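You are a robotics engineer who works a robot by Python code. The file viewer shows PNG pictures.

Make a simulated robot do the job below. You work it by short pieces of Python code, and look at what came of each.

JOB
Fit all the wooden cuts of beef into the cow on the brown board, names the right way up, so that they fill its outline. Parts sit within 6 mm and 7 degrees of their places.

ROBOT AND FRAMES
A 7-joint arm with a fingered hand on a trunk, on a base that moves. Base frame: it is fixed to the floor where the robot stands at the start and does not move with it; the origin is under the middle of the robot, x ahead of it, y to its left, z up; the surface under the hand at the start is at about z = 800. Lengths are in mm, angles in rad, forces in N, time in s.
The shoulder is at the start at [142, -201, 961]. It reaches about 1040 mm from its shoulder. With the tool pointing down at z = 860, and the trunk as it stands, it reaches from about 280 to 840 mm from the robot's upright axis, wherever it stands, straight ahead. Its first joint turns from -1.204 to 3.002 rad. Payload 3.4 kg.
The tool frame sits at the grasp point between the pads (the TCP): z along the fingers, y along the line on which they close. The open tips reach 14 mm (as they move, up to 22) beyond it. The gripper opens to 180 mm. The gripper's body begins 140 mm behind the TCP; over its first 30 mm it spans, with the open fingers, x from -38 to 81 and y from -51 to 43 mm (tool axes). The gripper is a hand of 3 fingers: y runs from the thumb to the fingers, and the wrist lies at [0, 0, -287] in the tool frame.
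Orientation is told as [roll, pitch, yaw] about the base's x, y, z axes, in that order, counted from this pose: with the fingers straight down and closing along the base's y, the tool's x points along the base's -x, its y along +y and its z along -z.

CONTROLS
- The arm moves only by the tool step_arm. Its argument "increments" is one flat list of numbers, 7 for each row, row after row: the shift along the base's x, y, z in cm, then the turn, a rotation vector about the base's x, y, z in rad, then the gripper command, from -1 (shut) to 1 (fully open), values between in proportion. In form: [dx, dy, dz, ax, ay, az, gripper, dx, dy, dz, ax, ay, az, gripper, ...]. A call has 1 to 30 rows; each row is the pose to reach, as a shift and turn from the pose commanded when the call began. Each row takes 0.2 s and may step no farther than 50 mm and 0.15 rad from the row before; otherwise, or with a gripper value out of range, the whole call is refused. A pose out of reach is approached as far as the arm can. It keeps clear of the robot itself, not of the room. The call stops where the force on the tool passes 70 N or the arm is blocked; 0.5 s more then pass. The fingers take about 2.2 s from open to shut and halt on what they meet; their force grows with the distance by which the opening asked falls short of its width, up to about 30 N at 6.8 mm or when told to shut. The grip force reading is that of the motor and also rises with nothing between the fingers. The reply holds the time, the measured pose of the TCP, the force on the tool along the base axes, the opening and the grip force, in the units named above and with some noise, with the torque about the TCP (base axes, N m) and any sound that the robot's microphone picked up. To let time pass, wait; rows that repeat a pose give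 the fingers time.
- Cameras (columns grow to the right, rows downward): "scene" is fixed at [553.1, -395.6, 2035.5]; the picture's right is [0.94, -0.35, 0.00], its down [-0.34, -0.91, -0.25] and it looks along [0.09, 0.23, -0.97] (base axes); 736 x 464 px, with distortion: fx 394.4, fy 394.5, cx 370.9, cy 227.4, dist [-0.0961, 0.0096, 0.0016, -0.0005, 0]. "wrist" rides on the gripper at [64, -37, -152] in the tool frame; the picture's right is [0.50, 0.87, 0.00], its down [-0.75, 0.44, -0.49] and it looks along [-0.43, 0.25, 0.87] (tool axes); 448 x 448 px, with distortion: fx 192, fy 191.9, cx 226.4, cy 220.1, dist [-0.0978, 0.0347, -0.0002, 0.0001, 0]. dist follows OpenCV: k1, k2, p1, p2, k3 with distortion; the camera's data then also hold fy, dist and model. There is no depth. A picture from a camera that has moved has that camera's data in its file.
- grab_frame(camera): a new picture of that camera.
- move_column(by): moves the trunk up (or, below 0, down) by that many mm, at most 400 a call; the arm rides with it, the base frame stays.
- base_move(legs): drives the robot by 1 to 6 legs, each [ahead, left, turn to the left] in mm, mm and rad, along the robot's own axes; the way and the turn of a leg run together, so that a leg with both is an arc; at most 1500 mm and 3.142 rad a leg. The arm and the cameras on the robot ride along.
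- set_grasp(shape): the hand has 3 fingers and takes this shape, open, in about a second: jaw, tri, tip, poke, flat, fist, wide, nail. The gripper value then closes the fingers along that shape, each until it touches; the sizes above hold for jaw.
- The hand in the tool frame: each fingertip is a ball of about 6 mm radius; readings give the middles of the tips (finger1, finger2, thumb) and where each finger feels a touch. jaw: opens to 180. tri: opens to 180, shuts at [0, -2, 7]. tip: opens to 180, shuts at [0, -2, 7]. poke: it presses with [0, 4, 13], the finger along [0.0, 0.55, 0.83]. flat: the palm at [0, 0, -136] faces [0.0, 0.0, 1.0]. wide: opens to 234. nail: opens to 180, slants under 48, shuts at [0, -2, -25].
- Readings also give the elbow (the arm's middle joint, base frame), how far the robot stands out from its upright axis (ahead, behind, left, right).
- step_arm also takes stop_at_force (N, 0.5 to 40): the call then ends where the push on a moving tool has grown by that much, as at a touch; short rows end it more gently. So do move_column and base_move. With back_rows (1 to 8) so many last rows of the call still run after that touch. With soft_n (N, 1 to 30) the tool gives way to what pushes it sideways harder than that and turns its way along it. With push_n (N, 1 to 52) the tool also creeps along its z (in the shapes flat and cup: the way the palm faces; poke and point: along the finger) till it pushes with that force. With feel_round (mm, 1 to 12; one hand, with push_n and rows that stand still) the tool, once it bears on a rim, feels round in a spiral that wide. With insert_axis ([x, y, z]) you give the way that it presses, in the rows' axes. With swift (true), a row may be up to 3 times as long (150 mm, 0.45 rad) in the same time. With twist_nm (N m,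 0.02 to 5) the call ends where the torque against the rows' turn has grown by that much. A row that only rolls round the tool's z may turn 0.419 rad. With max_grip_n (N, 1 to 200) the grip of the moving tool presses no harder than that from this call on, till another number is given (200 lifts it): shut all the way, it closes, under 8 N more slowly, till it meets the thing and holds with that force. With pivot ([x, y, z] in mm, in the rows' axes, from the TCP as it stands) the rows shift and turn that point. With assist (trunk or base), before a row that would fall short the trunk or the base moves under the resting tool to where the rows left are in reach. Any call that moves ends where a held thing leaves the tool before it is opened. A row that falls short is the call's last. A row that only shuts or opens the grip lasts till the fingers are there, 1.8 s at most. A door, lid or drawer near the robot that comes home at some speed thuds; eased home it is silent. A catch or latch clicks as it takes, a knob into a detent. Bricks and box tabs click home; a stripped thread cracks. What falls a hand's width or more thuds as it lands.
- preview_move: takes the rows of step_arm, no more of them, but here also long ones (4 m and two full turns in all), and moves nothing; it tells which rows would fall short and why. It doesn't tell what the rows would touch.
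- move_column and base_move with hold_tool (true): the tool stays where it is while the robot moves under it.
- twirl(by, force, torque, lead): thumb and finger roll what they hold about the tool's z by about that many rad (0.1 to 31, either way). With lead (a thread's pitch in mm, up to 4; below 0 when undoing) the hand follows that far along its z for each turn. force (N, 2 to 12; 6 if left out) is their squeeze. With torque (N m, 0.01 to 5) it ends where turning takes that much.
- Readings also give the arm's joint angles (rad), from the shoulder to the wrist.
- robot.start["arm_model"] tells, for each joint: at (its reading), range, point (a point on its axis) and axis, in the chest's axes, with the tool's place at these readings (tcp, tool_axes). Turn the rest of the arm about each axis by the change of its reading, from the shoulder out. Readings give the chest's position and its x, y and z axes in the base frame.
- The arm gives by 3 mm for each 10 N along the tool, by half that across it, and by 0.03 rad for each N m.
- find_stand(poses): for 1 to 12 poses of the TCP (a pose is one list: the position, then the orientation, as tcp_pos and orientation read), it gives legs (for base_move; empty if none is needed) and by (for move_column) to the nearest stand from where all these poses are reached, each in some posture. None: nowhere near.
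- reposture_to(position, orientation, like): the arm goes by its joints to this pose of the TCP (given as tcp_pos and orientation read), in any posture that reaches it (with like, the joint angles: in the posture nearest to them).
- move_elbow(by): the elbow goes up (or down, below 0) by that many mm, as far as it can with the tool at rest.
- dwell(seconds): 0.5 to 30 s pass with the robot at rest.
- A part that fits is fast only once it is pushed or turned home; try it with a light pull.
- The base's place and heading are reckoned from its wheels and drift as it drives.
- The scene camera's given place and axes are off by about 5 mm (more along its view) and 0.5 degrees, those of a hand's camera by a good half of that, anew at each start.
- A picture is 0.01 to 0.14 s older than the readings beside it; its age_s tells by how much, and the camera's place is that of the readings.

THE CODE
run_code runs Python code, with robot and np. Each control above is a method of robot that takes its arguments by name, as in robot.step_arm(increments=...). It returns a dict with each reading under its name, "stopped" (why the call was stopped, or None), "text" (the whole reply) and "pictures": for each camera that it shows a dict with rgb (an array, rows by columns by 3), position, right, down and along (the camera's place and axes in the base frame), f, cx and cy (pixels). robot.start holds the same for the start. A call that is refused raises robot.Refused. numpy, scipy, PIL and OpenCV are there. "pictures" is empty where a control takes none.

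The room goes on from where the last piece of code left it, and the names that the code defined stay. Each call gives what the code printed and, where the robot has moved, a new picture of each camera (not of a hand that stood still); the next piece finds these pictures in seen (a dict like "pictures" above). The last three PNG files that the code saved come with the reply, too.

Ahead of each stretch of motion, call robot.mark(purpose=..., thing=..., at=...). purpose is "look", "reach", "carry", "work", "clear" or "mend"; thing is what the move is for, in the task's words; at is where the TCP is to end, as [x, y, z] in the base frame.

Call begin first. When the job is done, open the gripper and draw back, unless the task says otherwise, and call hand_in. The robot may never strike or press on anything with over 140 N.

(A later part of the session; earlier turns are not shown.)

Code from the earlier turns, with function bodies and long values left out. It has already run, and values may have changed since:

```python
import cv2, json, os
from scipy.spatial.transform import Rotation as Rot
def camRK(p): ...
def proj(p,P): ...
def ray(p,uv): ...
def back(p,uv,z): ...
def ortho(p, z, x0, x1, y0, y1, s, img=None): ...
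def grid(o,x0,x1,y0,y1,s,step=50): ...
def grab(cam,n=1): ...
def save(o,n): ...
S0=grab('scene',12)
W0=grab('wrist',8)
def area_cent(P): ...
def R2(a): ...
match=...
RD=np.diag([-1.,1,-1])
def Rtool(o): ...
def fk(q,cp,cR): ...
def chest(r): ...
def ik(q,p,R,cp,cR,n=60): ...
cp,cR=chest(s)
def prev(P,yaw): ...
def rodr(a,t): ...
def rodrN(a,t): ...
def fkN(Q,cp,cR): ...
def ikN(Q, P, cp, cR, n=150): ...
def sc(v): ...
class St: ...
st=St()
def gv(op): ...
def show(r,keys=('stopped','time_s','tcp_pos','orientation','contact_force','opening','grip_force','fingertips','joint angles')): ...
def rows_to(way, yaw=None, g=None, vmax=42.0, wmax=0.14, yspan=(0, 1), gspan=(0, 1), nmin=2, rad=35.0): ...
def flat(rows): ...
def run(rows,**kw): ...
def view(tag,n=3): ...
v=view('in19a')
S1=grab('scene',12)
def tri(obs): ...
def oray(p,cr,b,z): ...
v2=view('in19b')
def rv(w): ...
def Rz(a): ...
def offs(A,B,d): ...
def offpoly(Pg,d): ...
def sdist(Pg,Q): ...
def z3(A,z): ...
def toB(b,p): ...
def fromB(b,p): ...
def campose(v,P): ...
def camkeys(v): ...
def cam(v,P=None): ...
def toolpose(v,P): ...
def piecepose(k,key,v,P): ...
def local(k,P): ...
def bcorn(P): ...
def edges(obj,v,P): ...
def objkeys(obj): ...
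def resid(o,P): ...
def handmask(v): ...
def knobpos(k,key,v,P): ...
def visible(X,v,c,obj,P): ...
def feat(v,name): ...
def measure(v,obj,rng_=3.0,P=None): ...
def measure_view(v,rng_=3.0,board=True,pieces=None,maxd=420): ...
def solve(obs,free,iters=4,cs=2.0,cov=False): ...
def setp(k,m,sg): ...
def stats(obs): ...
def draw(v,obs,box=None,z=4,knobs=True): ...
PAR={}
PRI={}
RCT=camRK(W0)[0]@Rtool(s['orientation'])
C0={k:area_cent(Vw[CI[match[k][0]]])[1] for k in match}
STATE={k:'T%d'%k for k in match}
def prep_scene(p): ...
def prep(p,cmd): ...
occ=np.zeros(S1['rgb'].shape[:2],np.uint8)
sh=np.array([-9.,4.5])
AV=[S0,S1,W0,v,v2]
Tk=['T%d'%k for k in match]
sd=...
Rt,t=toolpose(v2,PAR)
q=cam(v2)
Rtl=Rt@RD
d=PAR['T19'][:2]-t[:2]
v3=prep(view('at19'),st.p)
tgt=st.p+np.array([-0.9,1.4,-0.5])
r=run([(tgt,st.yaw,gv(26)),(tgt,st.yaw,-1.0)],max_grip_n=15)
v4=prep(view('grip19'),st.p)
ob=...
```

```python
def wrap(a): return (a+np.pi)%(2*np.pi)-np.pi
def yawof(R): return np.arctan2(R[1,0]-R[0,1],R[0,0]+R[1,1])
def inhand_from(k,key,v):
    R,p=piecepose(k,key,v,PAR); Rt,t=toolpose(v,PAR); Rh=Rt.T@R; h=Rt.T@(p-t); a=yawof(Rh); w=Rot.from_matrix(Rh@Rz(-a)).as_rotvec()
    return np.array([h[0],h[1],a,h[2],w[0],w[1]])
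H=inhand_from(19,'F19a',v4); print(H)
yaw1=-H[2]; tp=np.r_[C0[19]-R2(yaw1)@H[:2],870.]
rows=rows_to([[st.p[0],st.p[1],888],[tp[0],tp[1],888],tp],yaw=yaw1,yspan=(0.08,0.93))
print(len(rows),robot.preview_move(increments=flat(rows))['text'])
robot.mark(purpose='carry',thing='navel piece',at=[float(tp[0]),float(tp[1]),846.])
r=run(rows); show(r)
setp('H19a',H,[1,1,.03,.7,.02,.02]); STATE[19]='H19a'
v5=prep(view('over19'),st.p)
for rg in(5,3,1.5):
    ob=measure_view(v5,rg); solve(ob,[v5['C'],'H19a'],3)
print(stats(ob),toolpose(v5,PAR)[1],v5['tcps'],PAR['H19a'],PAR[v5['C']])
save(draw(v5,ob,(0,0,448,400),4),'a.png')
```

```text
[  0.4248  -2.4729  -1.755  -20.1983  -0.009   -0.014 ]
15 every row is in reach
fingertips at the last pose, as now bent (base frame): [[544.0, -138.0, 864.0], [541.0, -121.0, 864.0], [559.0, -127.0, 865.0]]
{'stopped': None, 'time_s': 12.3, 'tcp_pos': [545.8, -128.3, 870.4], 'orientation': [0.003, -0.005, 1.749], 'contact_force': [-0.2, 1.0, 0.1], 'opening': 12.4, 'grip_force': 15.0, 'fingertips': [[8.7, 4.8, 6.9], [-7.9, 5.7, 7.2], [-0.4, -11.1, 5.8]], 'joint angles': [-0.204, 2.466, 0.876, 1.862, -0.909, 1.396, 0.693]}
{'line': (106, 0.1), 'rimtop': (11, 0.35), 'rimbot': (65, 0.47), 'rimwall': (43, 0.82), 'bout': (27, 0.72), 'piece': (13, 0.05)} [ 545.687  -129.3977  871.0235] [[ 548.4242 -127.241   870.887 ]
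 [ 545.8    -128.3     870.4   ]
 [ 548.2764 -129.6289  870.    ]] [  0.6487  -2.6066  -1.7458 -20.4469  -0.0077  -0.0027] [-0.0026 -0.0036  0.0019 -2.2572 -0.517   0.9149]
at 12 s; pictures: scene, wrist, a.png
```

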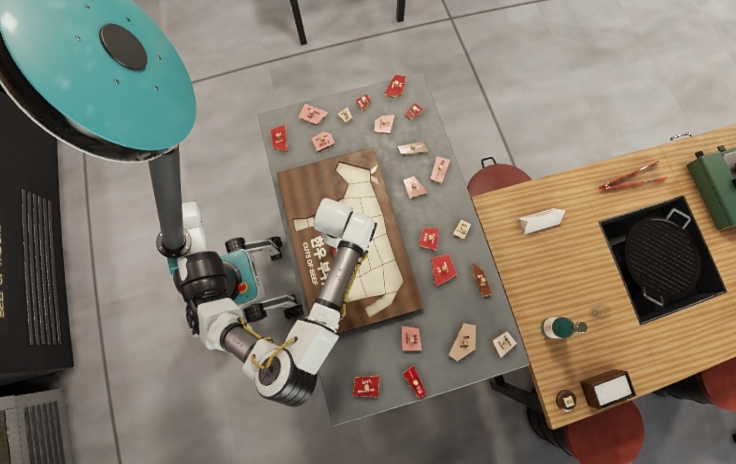

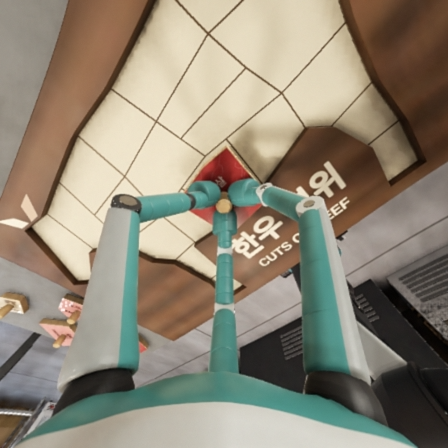

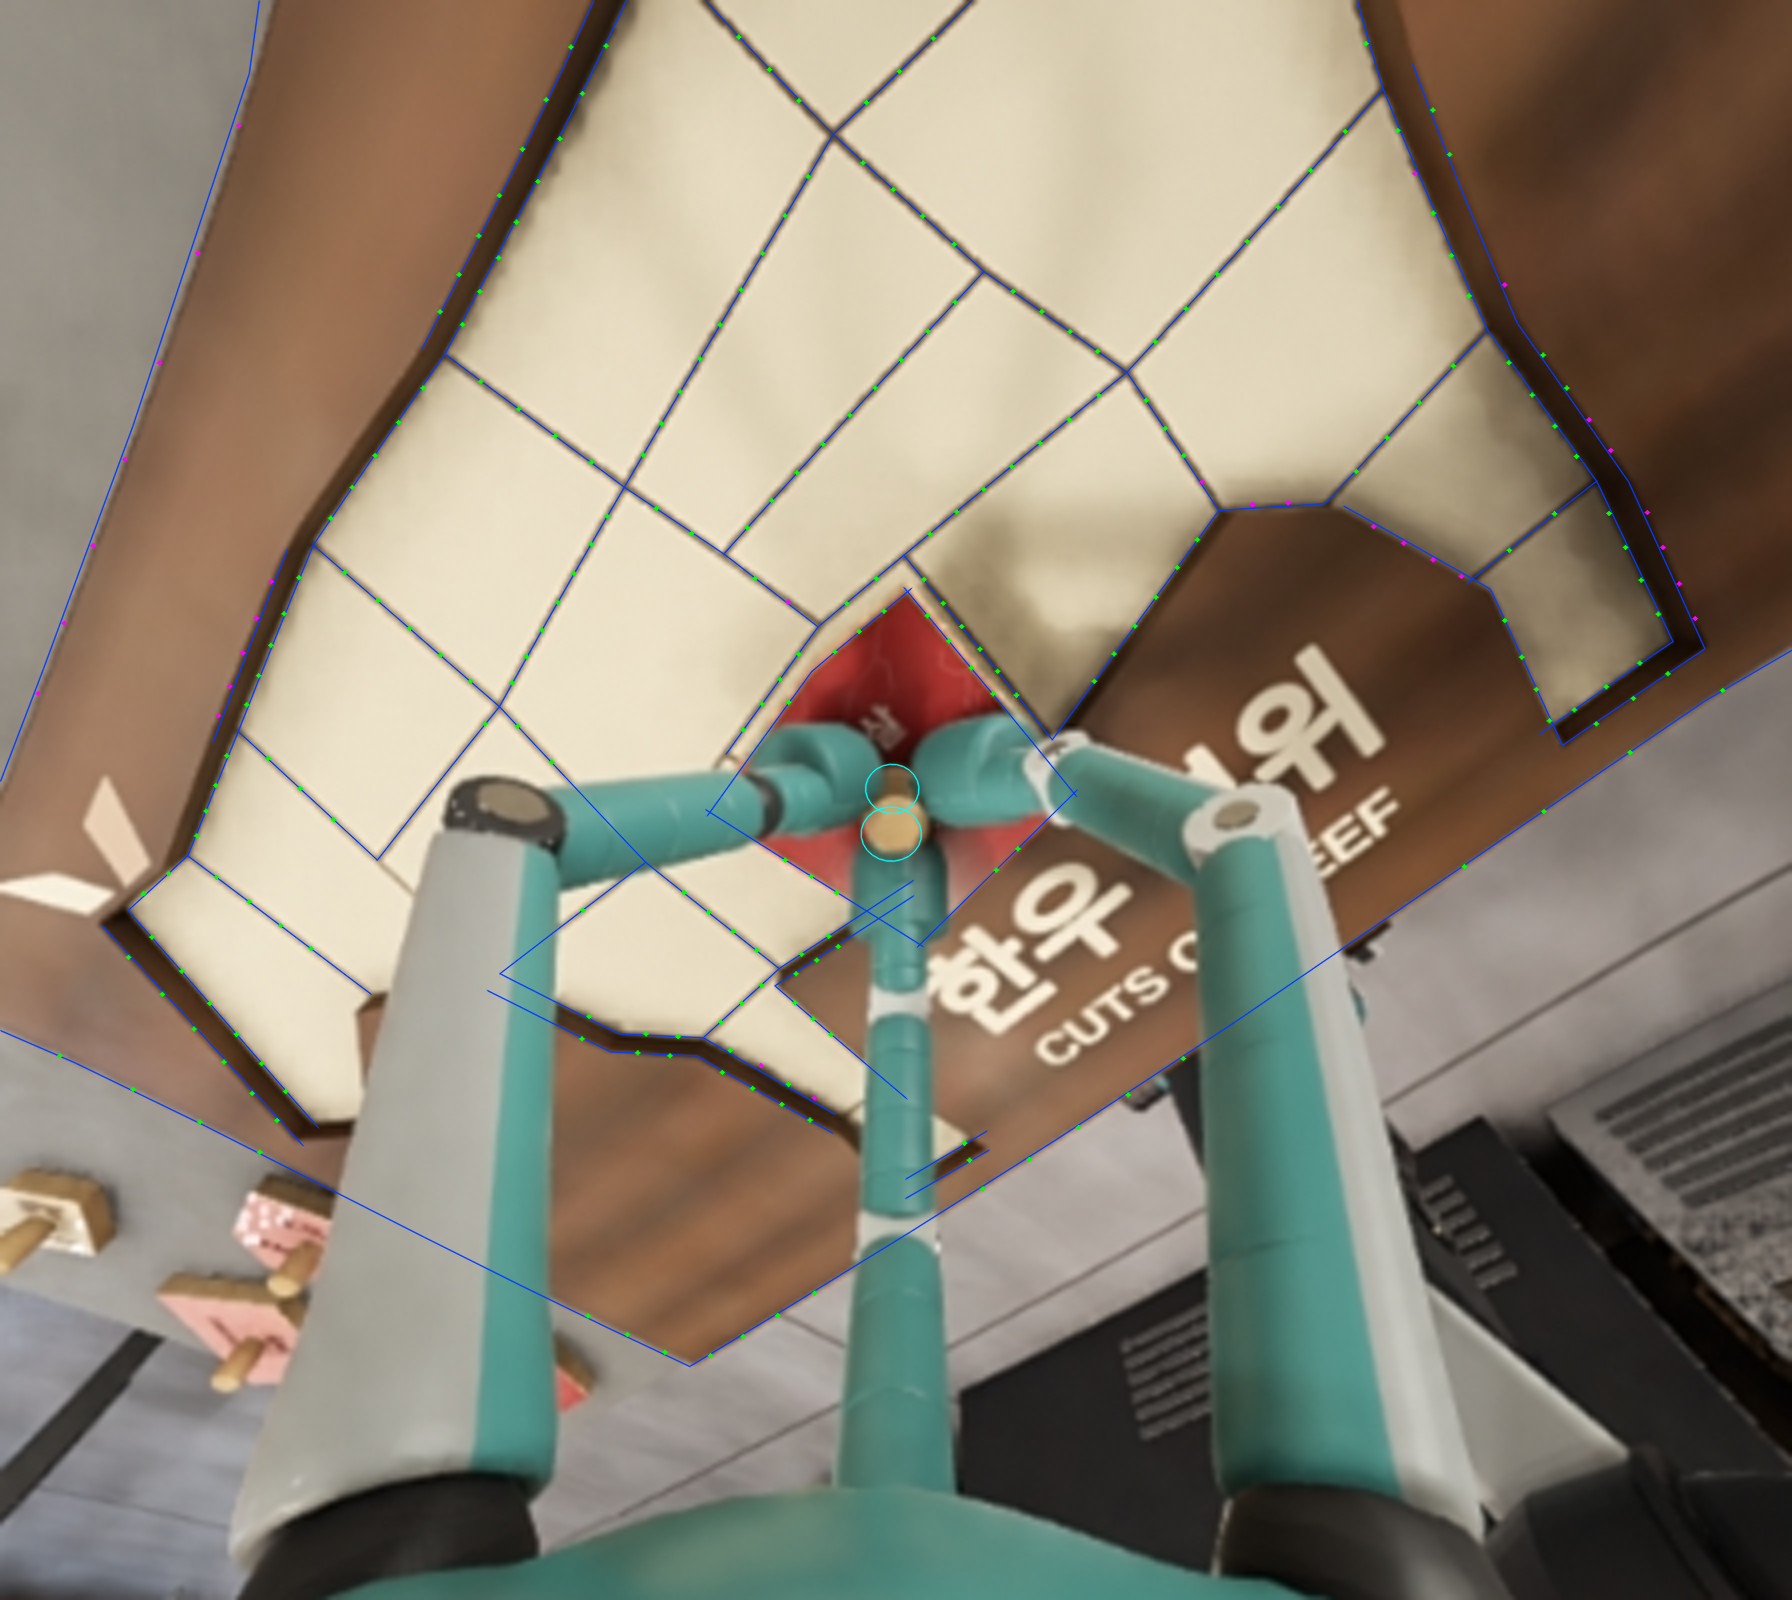

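```python
KH=23.; KR=7.; TH=10.; GAP=0.4
AV+= [v3,v4,v5]
def ba(views,n=2,rg=1.5,extra=()):
    for i in range(n):
        ob=sum([measure_view(x,rg) for x in views],[])
        ks=list(dict.fromkeys([o['obj'][2] for o in ob if o['obj'][0]=='piece']))
        sd=solve(ob,['V','bo','zf','zr','zt','zp','dr','dpr','dpl','sb','wb','rb','M']+ks+[x['C'] for x in views]+[x['B'] for x in views if 'B' in x]+list(extra),3,cov=True)
    print(stats(ob)); return ob,sd
ob,sd=ba(AV,3,2)
for k in ['bo','zf','zr','zt','dr','dpr','dpl','sb','wb','rb','M','CS','T19','F19a','H19a']+[x['C'] for x in AV[2:]]: print(k,PAR[k],sd[k])
for x in AV[2:]: print(x['tag'],stats([o for o in ob if o['v'] is x]),toolpose(x,PAR)[1]-x['cmd'])
print(inhand_from(19,'F19a',v4))
R,p=piecepose(19,'H19a',v5,PAR); print(p-np.r_[C0[19],0],Rot.from_matrix(R).as_rotvec())
save(draw(v5,ob,(0,0,448,400),4),'a.png')
```

```text
{'line': (343, 0.05), 'rimtop': (133, 0.1), 'rimbot': (183, 0.2), 'bout': (271, 0.26), 'piece': (504, 0.08), 'rimwall': (84, 0.23)}
bo [ 568.4142 -102.8646   -0.0719  167.0483  275.8435] [0.8702 0.9017 0.0034 0.503  0.8433]
zf [814.5903] [0.7225]
zr [824.647] [0.7169]
zt [809.1628] [0.6995]
dr [0.2909] [0.1202]
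dpr [1.2291] [0.1288]
dpl [0.0423] [0.2824]
sb [-0.1071  0.1004] [0.0463 0.0892]
wb [-0.0749 -0.0115] [0.0823 0.1204]
rb [0.1629] [0.0382]
M [ 0.0013  0.0011 -0.0006  1.6678  1.5115 -0.5451] [0.0007 0.0018 0.003  0.838  0.7776 1.0043]
CS [ 0.0063  0.0112  0.0071  6.3139 -2.7185 -4.1152] [0.0019 0.0027 0.0034 3.3502 2.4416 3.6242]
T19 [ 444.5707 -437.1544   -1.7189] [0.7512 0.747  0.0042]
F19a [ 444.9193 -439.5958   -1.7588  809.8716   -0.007    -0.0076] [0.7782 0.7732 0.0075 0.4638 0.0126 0.0143]
H19a [  0.3351  -1.6284  -1.7468 -20.5503  -0.0094   0.0015] [0.6548 0.6521 0.0076 0.6011 0.0127 0.0142]
C1 [-0.0008 -0.0004  0.0009  0.923   0.3     0.2344] [0.0009 0.001  0.0007 0.566  0.5391 0.6521]
C2 [ 0.      0.0004 -0.0013 -0.1662 -0.0204  0.1655] [0.0008 0.0009 0.0007 0.4491 0.4421 0.4288]
C3 [ 0.0004 -0.0006 -0.0008 -0.2472  0.1219 -0.2527] [0.0008 0.0009 0.0007 0.4338 0.4292 0.3925]
C4 [ 0.0012 -0.0013 -0.0002 -0.5188 -0.3396 -0.225 ] [0.0008 0.0008 0.0007 0.4306 0.4274 0.4202]
C5 [ 0.0002  0.0001 -0.0004  0.0473  0.1683 -0.6045] [0.0008 0.0009 0.0007 0.432  0.4342 0.4202]
C6 [-0.0018 -0.0011  0.0019 -0.6777 -0.2291  0.2597] [0.0009 0.001  0.0007 0.6472 0.647  0.4131]
start {'line': (42, 0.05), 'rimtop': (26, 0.08), 'rimbot': (24, 0.32), 'rimwall': (2, 0.23), 'bout': (41, 0.19), 'piece': (27, 0.11)} [1.3512 0.4471 0.0788]
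in19a {'line': (39, 0.04), 'rimtop': (15, 0.05), 'rimbot': (17, 0.35), 'rimwall': (12, 0.29), 'bout': (30, 0.12), 'piece': (47, 0.07)} [-0.4707  0.3091  0.2692]
in19b {'line': (29, 0.05), 'rimtop': (14, 0.08), 'rimbot': (10, 0.39), 'rimwall': (4, 0.39), 'bout': (22, 0.14), 'piece': (51, 0.07)} [-0.7804  1.5753  0.4263]
at19 {'line': (16, 0.04), 'rimtop': (13, 0.21), 'rimbot': (6, 0.12), 'rimwall': (8, 0.26), 'bout': (16, 0.11), 'piece': (53, 0.08)} [-0.3517  0.9239  1.3599]
grip19 {'line': (14, 0.03), 'rimtop': (13, 0.09), 'rimbot': (7, 0.24), 'rimwall': (8, 0.37), 'bout': (15, 0.18), 'piece': (53, 0.07)} [0.1447 0.2811 0.5981]
over19 {'line': (108, 0.03), 'rimtop': (11, 0.1), 'rimbot': (63, 0.18), 'rimwall': (50, 0.18), 'bout': (27, 0.23), 'piece': (13, 0.07)} [-1.3991  0.6444  0.5345]
[  0.0902  -1.5587  -1.758  -20.2252  -0.0077  -0.0095]
[ -2.2246   0.5054 849.9867] [ 0.0054 -0.0088  0.0051]
at 12 s; pictures: a.png
```

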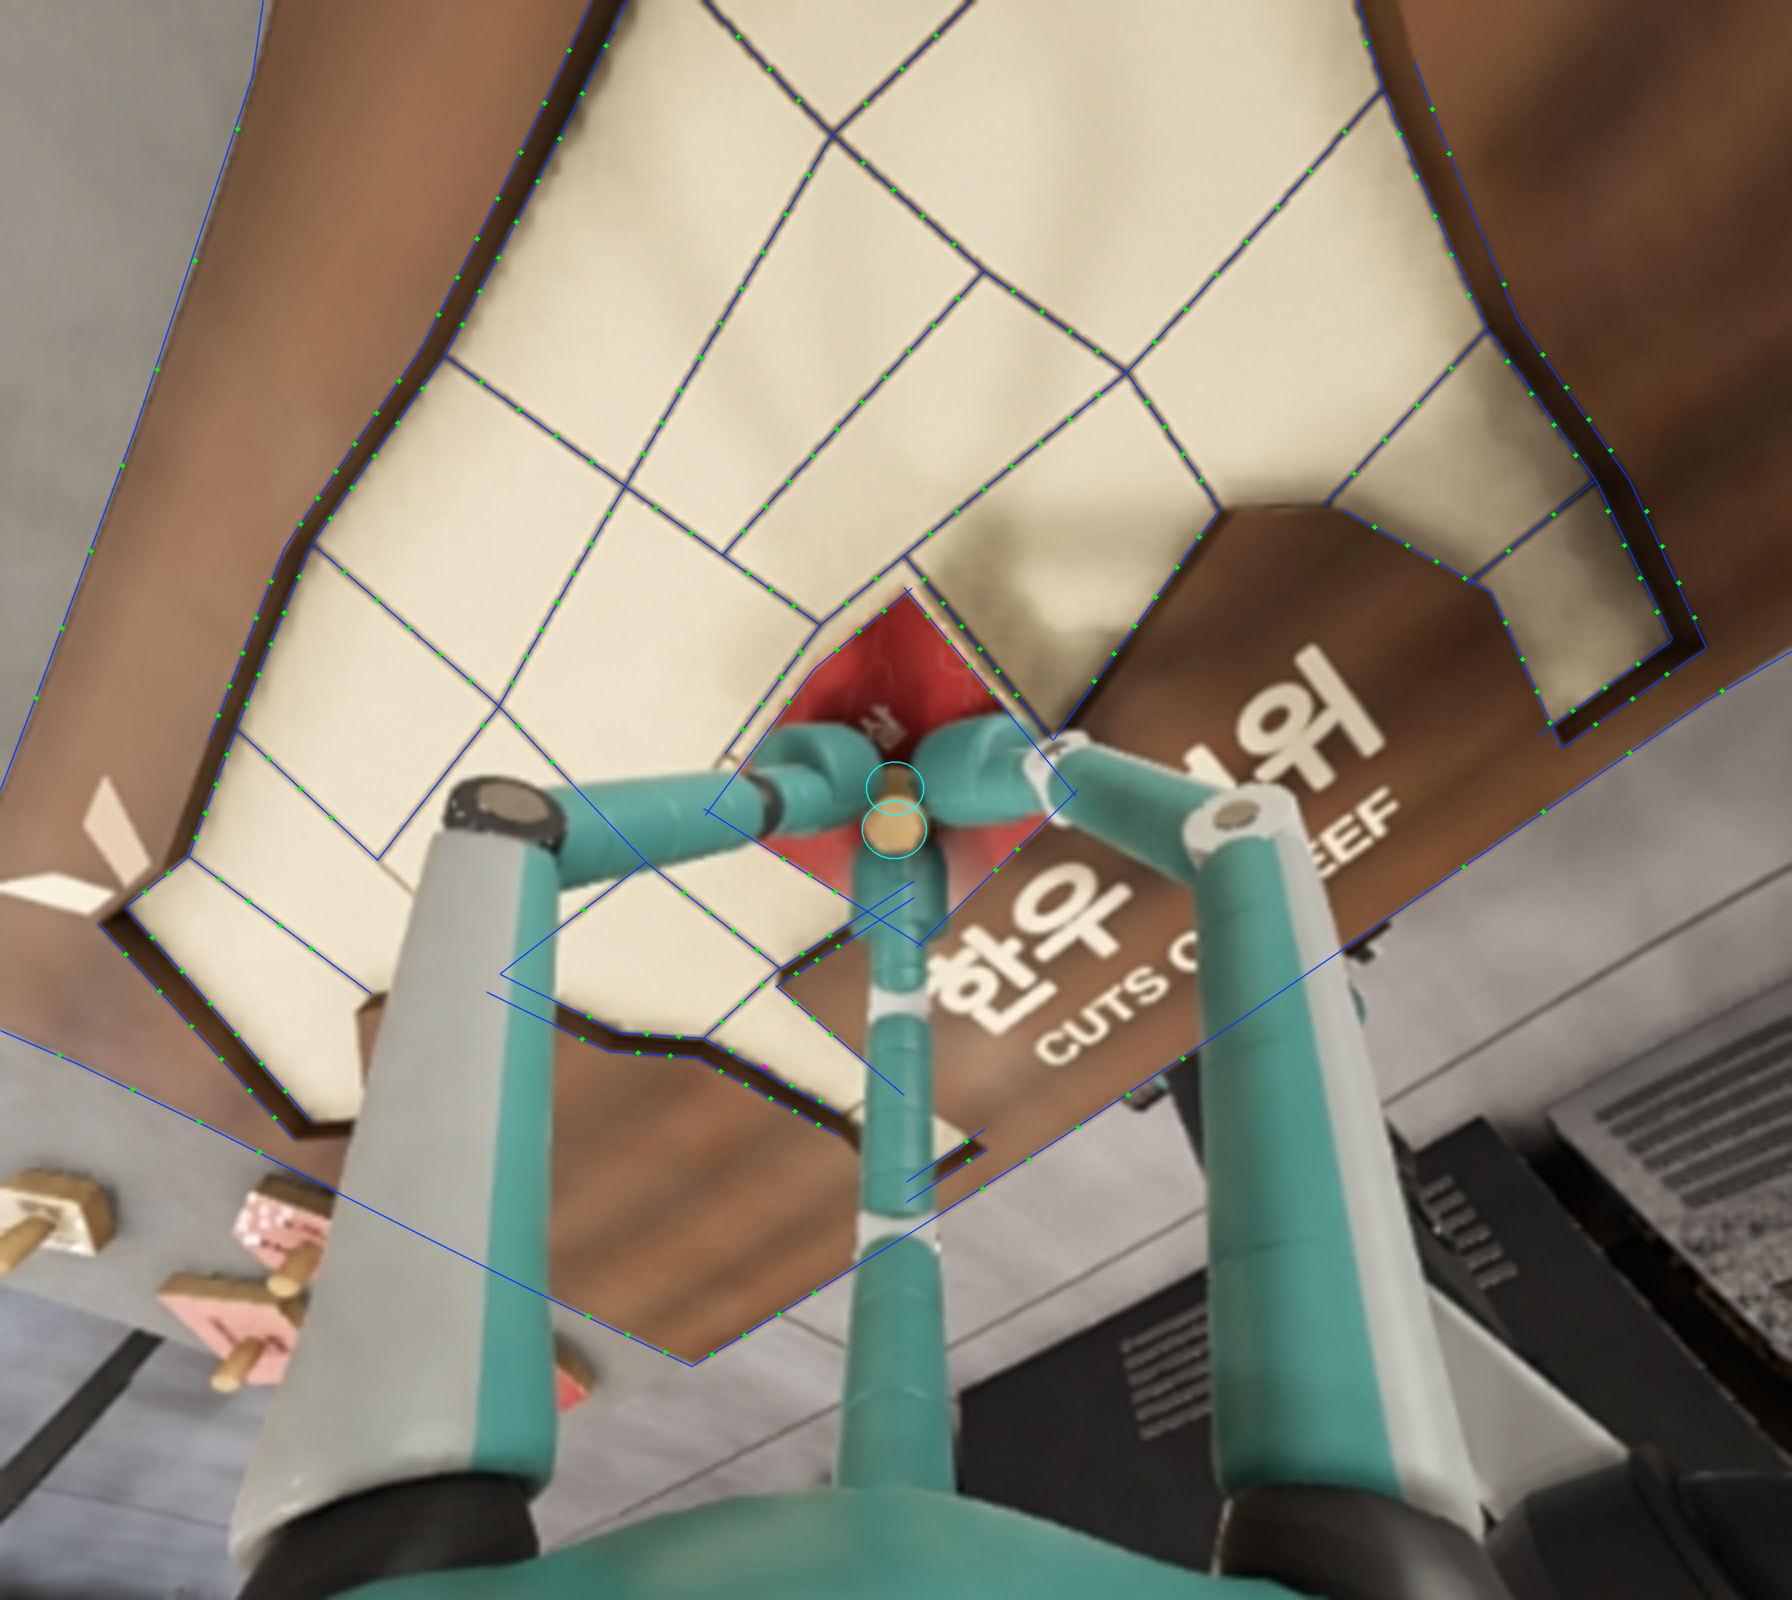

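```python
def err(k,key,v):
    R,p=piecepose(k,key,v,PAR); return p-np.r_[C0[k],0],Rot.from_matrix(R).as_rotvec()
e,w=err(19,'H19a',v5)
tgt=st.p+np.array([-e[0],-e[1],837.5-e[2]])
r=run(rows_to([tgt],yaw=st.yaw-w[2],vmax=10)); show(r)
v6=prep(view('low19'),st.p)
for rg in(3,1.5):
    ob=measure_view(v6,rg); solve(ob,[v6['C'],'H19a'],3)
print(stats(ob),toolpose(v6,PAR)[1]-st.p,PAR['H19a'],err(19,'H19a',v6))
save(draw(v6,ob,(130,110,320,270),8),'a.png')
```

```text
{'stopped': None, 'time_s': 13.2, 'tcp_pos': [550.4, -129.9, 858.5], 'orientation': [0.003, -0.005, 1.749], 'contact_force': [0.1, 0.3, 0.2], 'opening': 12.4, 'grip_force': 14.9, 'fingertips': [[8.7, 4.8, 6.9], [-7.9, 5.7, 7.2], [-0.4, -11.1, 5.8]], 'joint angles': [-0.22, 2.468, 0.862, 1.868, -0.923, 1.374, 0.693]}
{'line': (100, 0.03), 'rimtop': (11, 0.1), 'rimbot': (66, 0.23), 'rimwall': (61, 0.13), 'bout': (23, 0.21), 'piece': (13, 0.1)} [-0.3309 -0.2741  1.1999] [  0.305   -1.5843  -1.7465 -20.5076  -0.0098   0.0003] (array([  1.0101,  -0.9488, 838.2068]), array([ 0.0071, -0.008 ,  0.0047]))
at 13 s; pictures: scene, wrist, a.png
```

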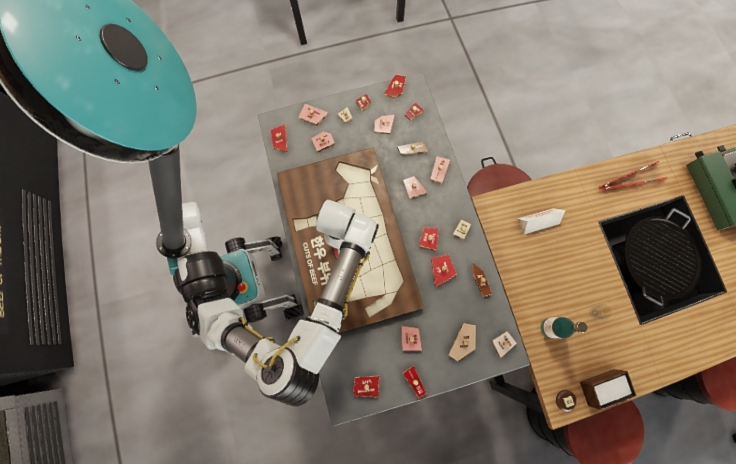

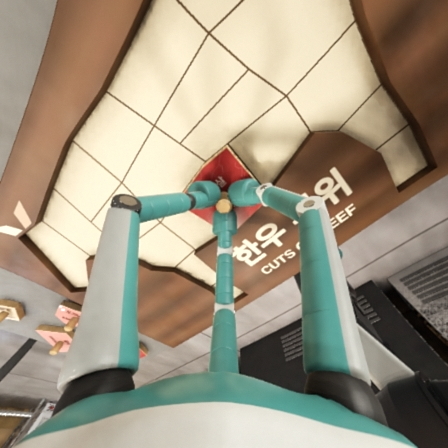

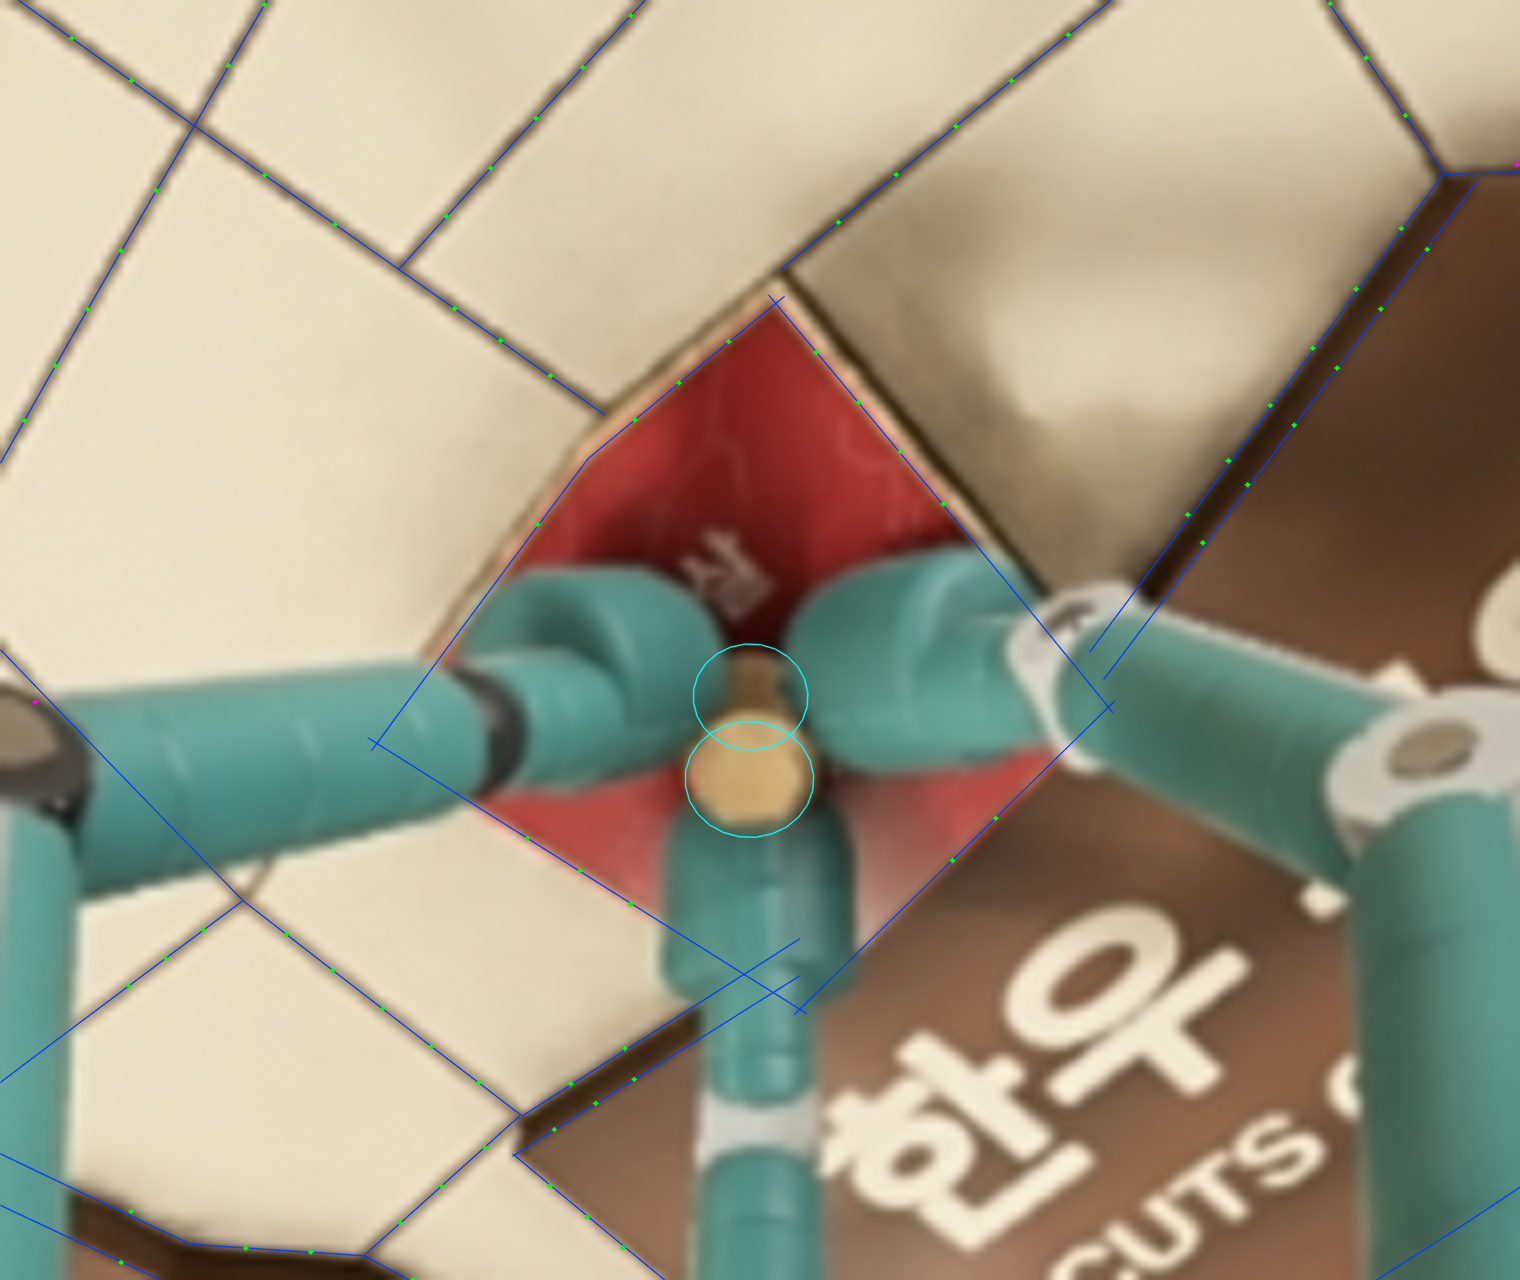

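```python
e,w=err(19,'H19a',v6)
p1=st.p+np.array([-e[0]*.8,-e[1]*.9,-3]); p2=p1+np.array([0,0,-(e[2]-3-824.6)+0.5])
rows=[(p1,st.yaw-w[2],st.g)]+[(p1+(p2-p1)*t,st.yaw-w[2],st.g) for t in (.4,.75,1)]
r=run(rows,stop_at_force=4); show(r)
v7=prep(view('in19'),st.p)
for rg in(3,1.5):
    ob=measure_view(v7,rg); solve(ob,[v7['C'],'H19a'],3)
print(stats(ob),toolpose(v7,PAR)[1]-st.p,PAR['H19a'],err(19,'H19a',v7))
save(draw(v7,ob,(130,110,320,270),8),'a.png')
```

```text
{'stopped': None, 'time_s': 14.4, 'tcp_pos': [549.2, -130.9, 846.8], 'orientation': [0.003, -0.005, 1.749], 'contact_force': [0.6, -0.1, 1.7], 'opening': 12.5, 'grip_force': 15.4, 'fingertips': [[8.5, 4.6, 7.0], [-7.9, 5.7, 7.2], [-0.4, -11.1, 5.8]], 'joint angles': [-0.23, 2.464, 0.852, 1.887, -0.937, 1.347, 0.702]}
{'line': (103, 0.04), 'rimtop': (11, 0.14), 'rimbot': (68, 0.25), 'rimwall': (60, 0.16), 'bout': (16, 0.24), 'piece': (13, 0.09)} [-0.2797 -1.4142  2.2422] [  0.2088  -1.3846  -1.7486 -20.3168   0.0072   0.007 ] (array([  0.0964,  -1.3631, 826.3341]), array([-0.0023,  0.0064,  0.0029]))
at 14 s; pictures: scene, wrist, a.png
```

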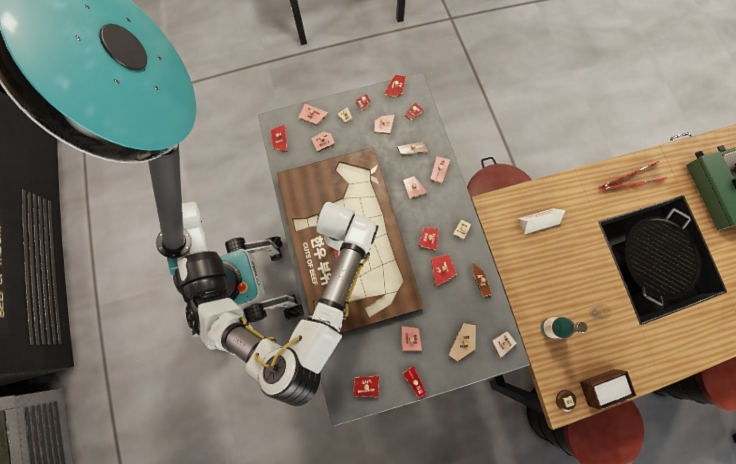

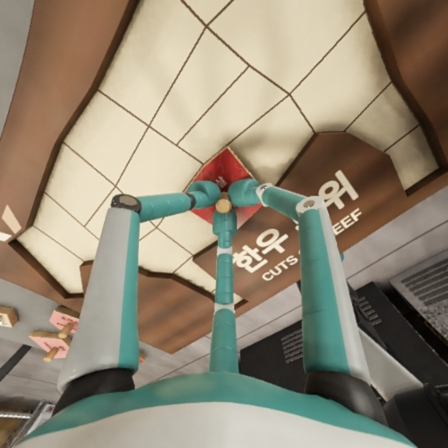

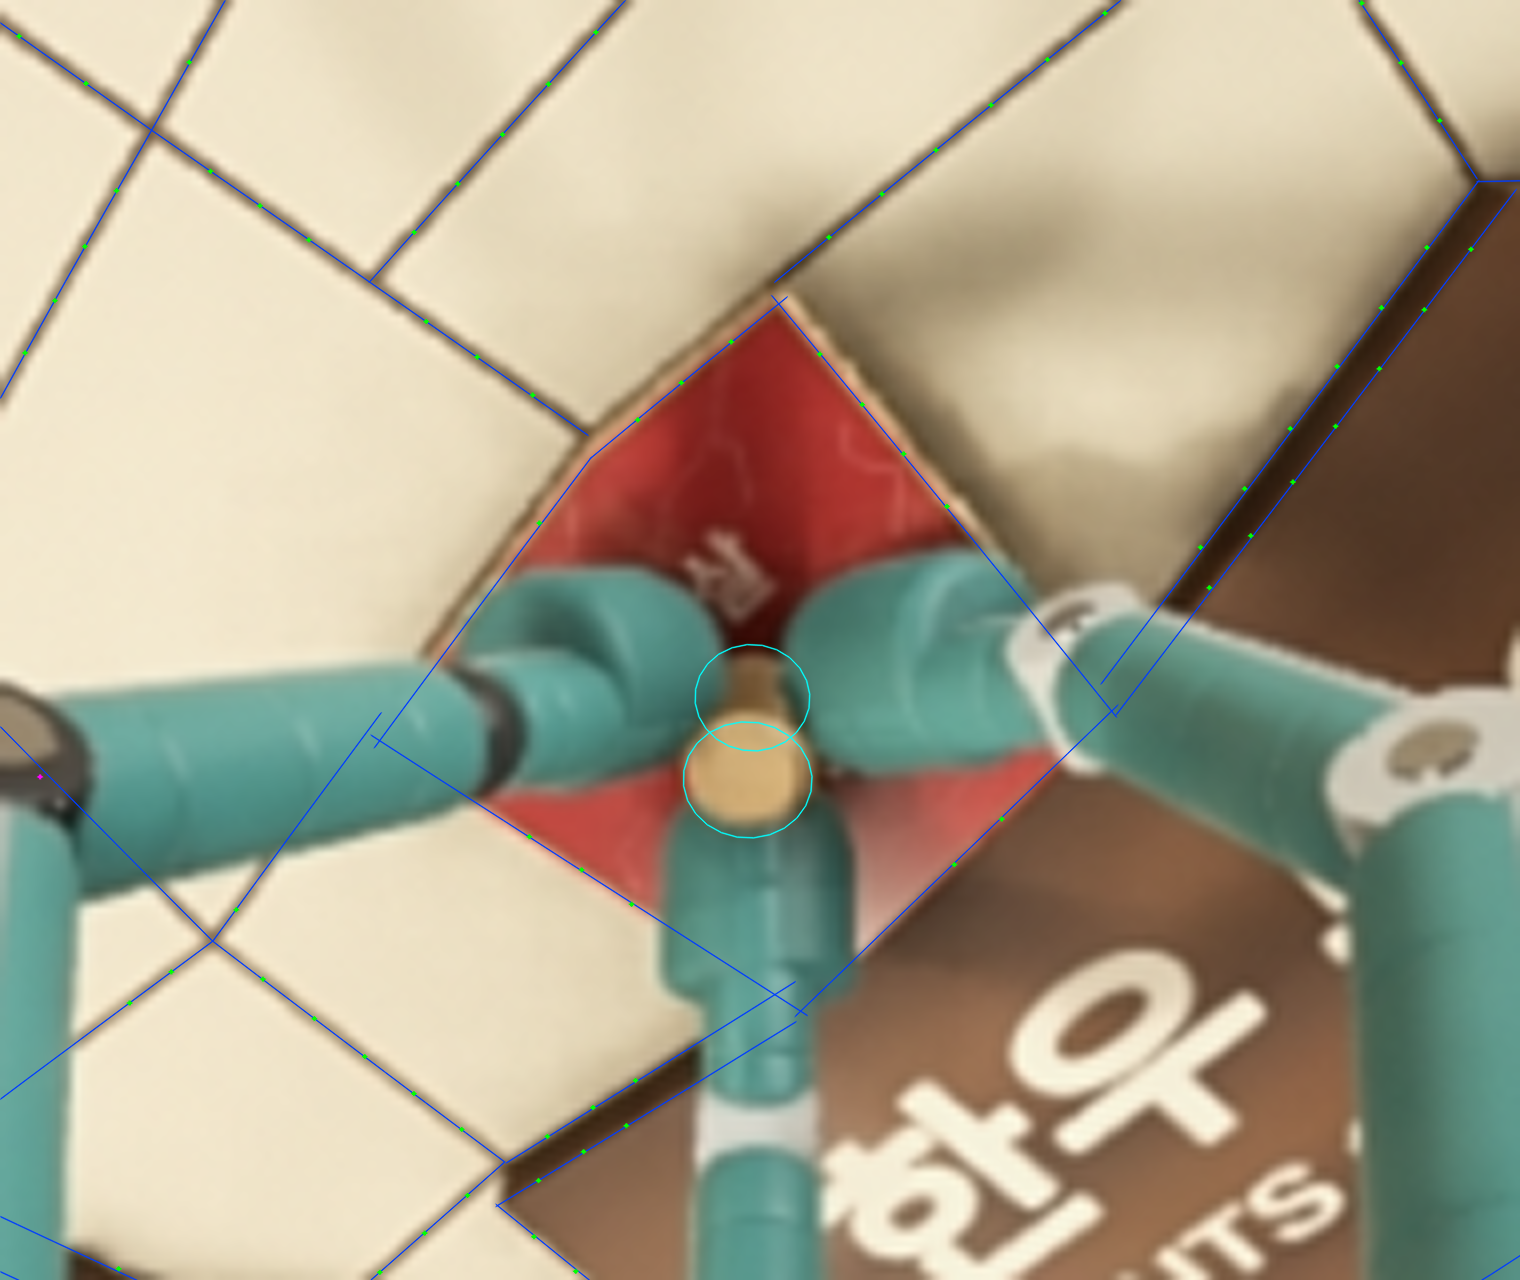

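```python
AV+=[v6,v7]
for x in AV[2:]:
    rr=x['r']; Rt,t=toolpose(x,PAR); p,R,pts,ax=fk(np.array(rr['joint angles']),*chest(rr)); p0,R0_,_,_=fk(np.array(rr['joint angles']),cp,cR)
    print('%-7s'%x['tag'],'cmd',(t-x['cmd']).round(1),'cam',(t-x['tcps'][0]).round(1),'tcp',(t-x['tcps'][1]).round(1),'fk',(t-p).round(1),'fk0',(t-p0).round(1),rr['joint angles'],rr['chest position'],rr['chest axes'][1],rr['chest axes'][0][2])
for x in AV[2:]:
    Rt,t=toolpose(x,PAR); Rn=x['R0'].T@RCT@RD.T; p,R,pts,ax=fk(np.array(x['r']['joint angles']),*chest(x['r']))
    print(Rot.from_matrix(Rt).as_euler('xyz'),Rot.from_matrix(Rn).as_euler('xyz'),x['r']['orientation'],Rot.from_matrix(R@RD.T).as_euler('xyz'))
print(st.yaw)
```

```text
start   cmd [1.4 0.4 0.1] cam [ 0.2 -0.2  0.5] tcp [1.4 0.4 0.1] fk [ 4.9 -4.6 -2.2] fk0 [ 4.9 -4.6 -2.2] [0.768, 2.344, 0.169, 1.751, -0.702, 1.895, 1.831] [127.0, -4.6, 966.9] [0.0, 1.0, 0.0051] -0.4155
in19a   cmd [-0.5  0.3  0.3] cam [-0.7 -0.3 -0.7] tcp [ 0.6 -0.3  0.9] fk [ 4.8 -4.7 -4.2] fk0 [ 5.  -5.6 -3.3] [0.768, 2.138, -0.037, 1.834, -0.96, 1.737, 1.775] [127.2, -5.5, 968.1] [0.0, 1.0, 0.0057] -0.4158
in19b   cmd [-0.8  1.6  0.4] cam [-0.9 -2.1 -0.2] tcp [ 1.3  1.  -0.8] fk [ 4.  -3.9 -4.6] fk0 [ 4.2 -4.9 -4. ] [0.845, 2.019, -0.208, 1.934, -1.107, 1.644, 1.812] [127.3, -5.7, 968.0] [0.0, 1.0, 0.0059] -0.416
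at19    cmd [-0.4  0.9  1.4] cam [-1.4 -1.  -0.4] tcp [ 0.9 -0.4 -1.2] fk [ 4. -4. -5.] fk0 [ 4.1 -4.9 -4.4] [0.871, 1.986, -0.298, 1.972, -1.162, 1.585, 1.824] [127.2, -5.7, 968.0] [0.0, 1.0, 0.0059] -0.416
grip19  cmd [0.1 0.3 0.6] cam [-0.9 -1.2 -1.4] tcp [ 0.9  1.4 -1. ] fk [ 3.9 -3.9 -4.8] fk0 [ 4.1 -4.9 -4.2] [0.873, 1.986, -0.302, 1.977, -1.164, 1.581, 1.826] [127.3, -5.8, 968.0] [0.0, 1.0, 0.0059] -0.416
over19  cmd [-1.4  0.6  0.5] cam [-1.5 -1.7 -0.4] tcp [ 1.1 -0.7  0.1] fk [ 4.2 -4.8 -3.1] fk0 [ 5.2 -4.  -4.2] [-0.204, 2.466, 0.876, 1.862, -0.909, 1.396, 0.693] [128.3, -3.8, 966.9] [-0.0001, 1.0, 0.0039] -0.4183
low19   cmd [-0.3 -0.3  1.2] cam [-0.6 -1.9 -0.2] tcp [-0.2 -0.5  0.2] fk [ 4.8 -4.7 -2.2] fk0 [ 5.6 -4.  -3.4] [-0.22, 2.468, 0.862, 1.868, -0.923, 1.374, 0.693] [128.2, -3.8, 966.9] [0.0, 1.0, 0.004] -0.4184
in19    cmd [-0.3 -1.4  2.2] cam [ 0.6 -2.  -0.8] tcp [ 0.2  0.2 -0.2] fk [ 5.2 -5.3 -3.2] fk0 [ 5.8 -4.6 -4. ] [-0.23, 2.464, 0.852, 1.887, -0.937, 1.347, 0.702] [127.9, -3.7, 967.0] [0.0, 1.0, 0.0039] -0.4179
[-0.0008  0.0006 -0.0001] [-0.     0.001 -0.001] [0.0, 0.001, -0.001] [-0.0049 -0.0028 -0.0017]
[0.0009 0.0012 0.0003] [0.0009 0.0008 0.0016] [0.002, 0.001, -0.001] [-0.0029  0.0004 -0.0003]
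[ 0.0009  0.0017 -0.0001] [0.0005 0.0023 0.0007] [0.002, 0.001, -0.001] [-0.0048 -0.0014 -0.0022]
[ 0.0009  0.0019 -0.0006] [-0.0003  0.0032 -0.0004] [0.002, 0.001, -0.001] [-0.0034 -0.0008 -0.0023]
[ 0.0008  0.0019 -0.0009] [ 0.0005  0.0017 -0.0004] [0.002, 0.001, -0.001] [-0.0042 -0.0015 -0.0012]
[-0.0003 -0.0053  1.7519] [ 0.0004 -0.0073  1.75  ] [0.003, -0.005, 1.749] [-0.0018  0.0003  1.7493]
[ 0.0006 -0.0059  1.7512] [ 0.0019 -0.0052  1.7494] [0.003, -0.005, 1.749] [0.0017 0.002  1.7489]
[-0.0005 -0.0059  1.7514] [ 0.0006 -0.0046  1.7496] [0.003, -0.005, 1.749] [-0.0013 -0.0011  1.7491]
1.7451726288542833
at 14 s; pictures: none, as the robot has not moved
```

```python
e,w=err(19,'H19a',v7)
p1=st.p+np.array([-e[0],-e[1],0.2])
r=run([(p1,st.yaw,st.g)]); show(r)
v8=prep(view('in19c'),st.p)
for rg in(3,1.5):
    ob=measure_view(v8,rg); solve(ob,[v8['C'],'H19a'],3)
print(stats(ob),toolpose(v8,PAR)[1]-st.p,PAR['H19a'],err(19,'H19a',v8))
save(draw(v8,ob,(130,110,320,270),8),'a.png')
```

```text
{'stopped': None, 'time_s': 15.0, 'tcp_pos': [549.1, -129.2, 846.7], 'orientation': [0.003, -0.005, 1.749], 'contact_force': [0.6, -0.6, 3.2], 'opening': 12.5, 'grip_force': 14.7, 'fingertips': [[9.1, 4.9, 7.2], [-7.9, 5.7, 7.2], [-0.4, -11.1, 5.8]], 'joint angles': [-0.23, 2.468, 0.852, 1.885, -0.937, 1.346, 0.703]}
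{'line': (103, 0.04), 'rimtop': (11, 0.13), 'rimbot': (68, 0.24), 'rimwall': (60, 0.15), 'bout': (16, 0.26), 'piece': (13, 0.12)} [-0.3934 -2.0334  1.8446] [  0.0335  -1.4473  -1.7433 -20.2626   0.0077   0.0045] (array([ -0.0176,  -0.7918, 826.1897]), array([-0.0004,  0.0072,  0.0079]))
at 15 s; pictures: scene, wrist, a.png
```

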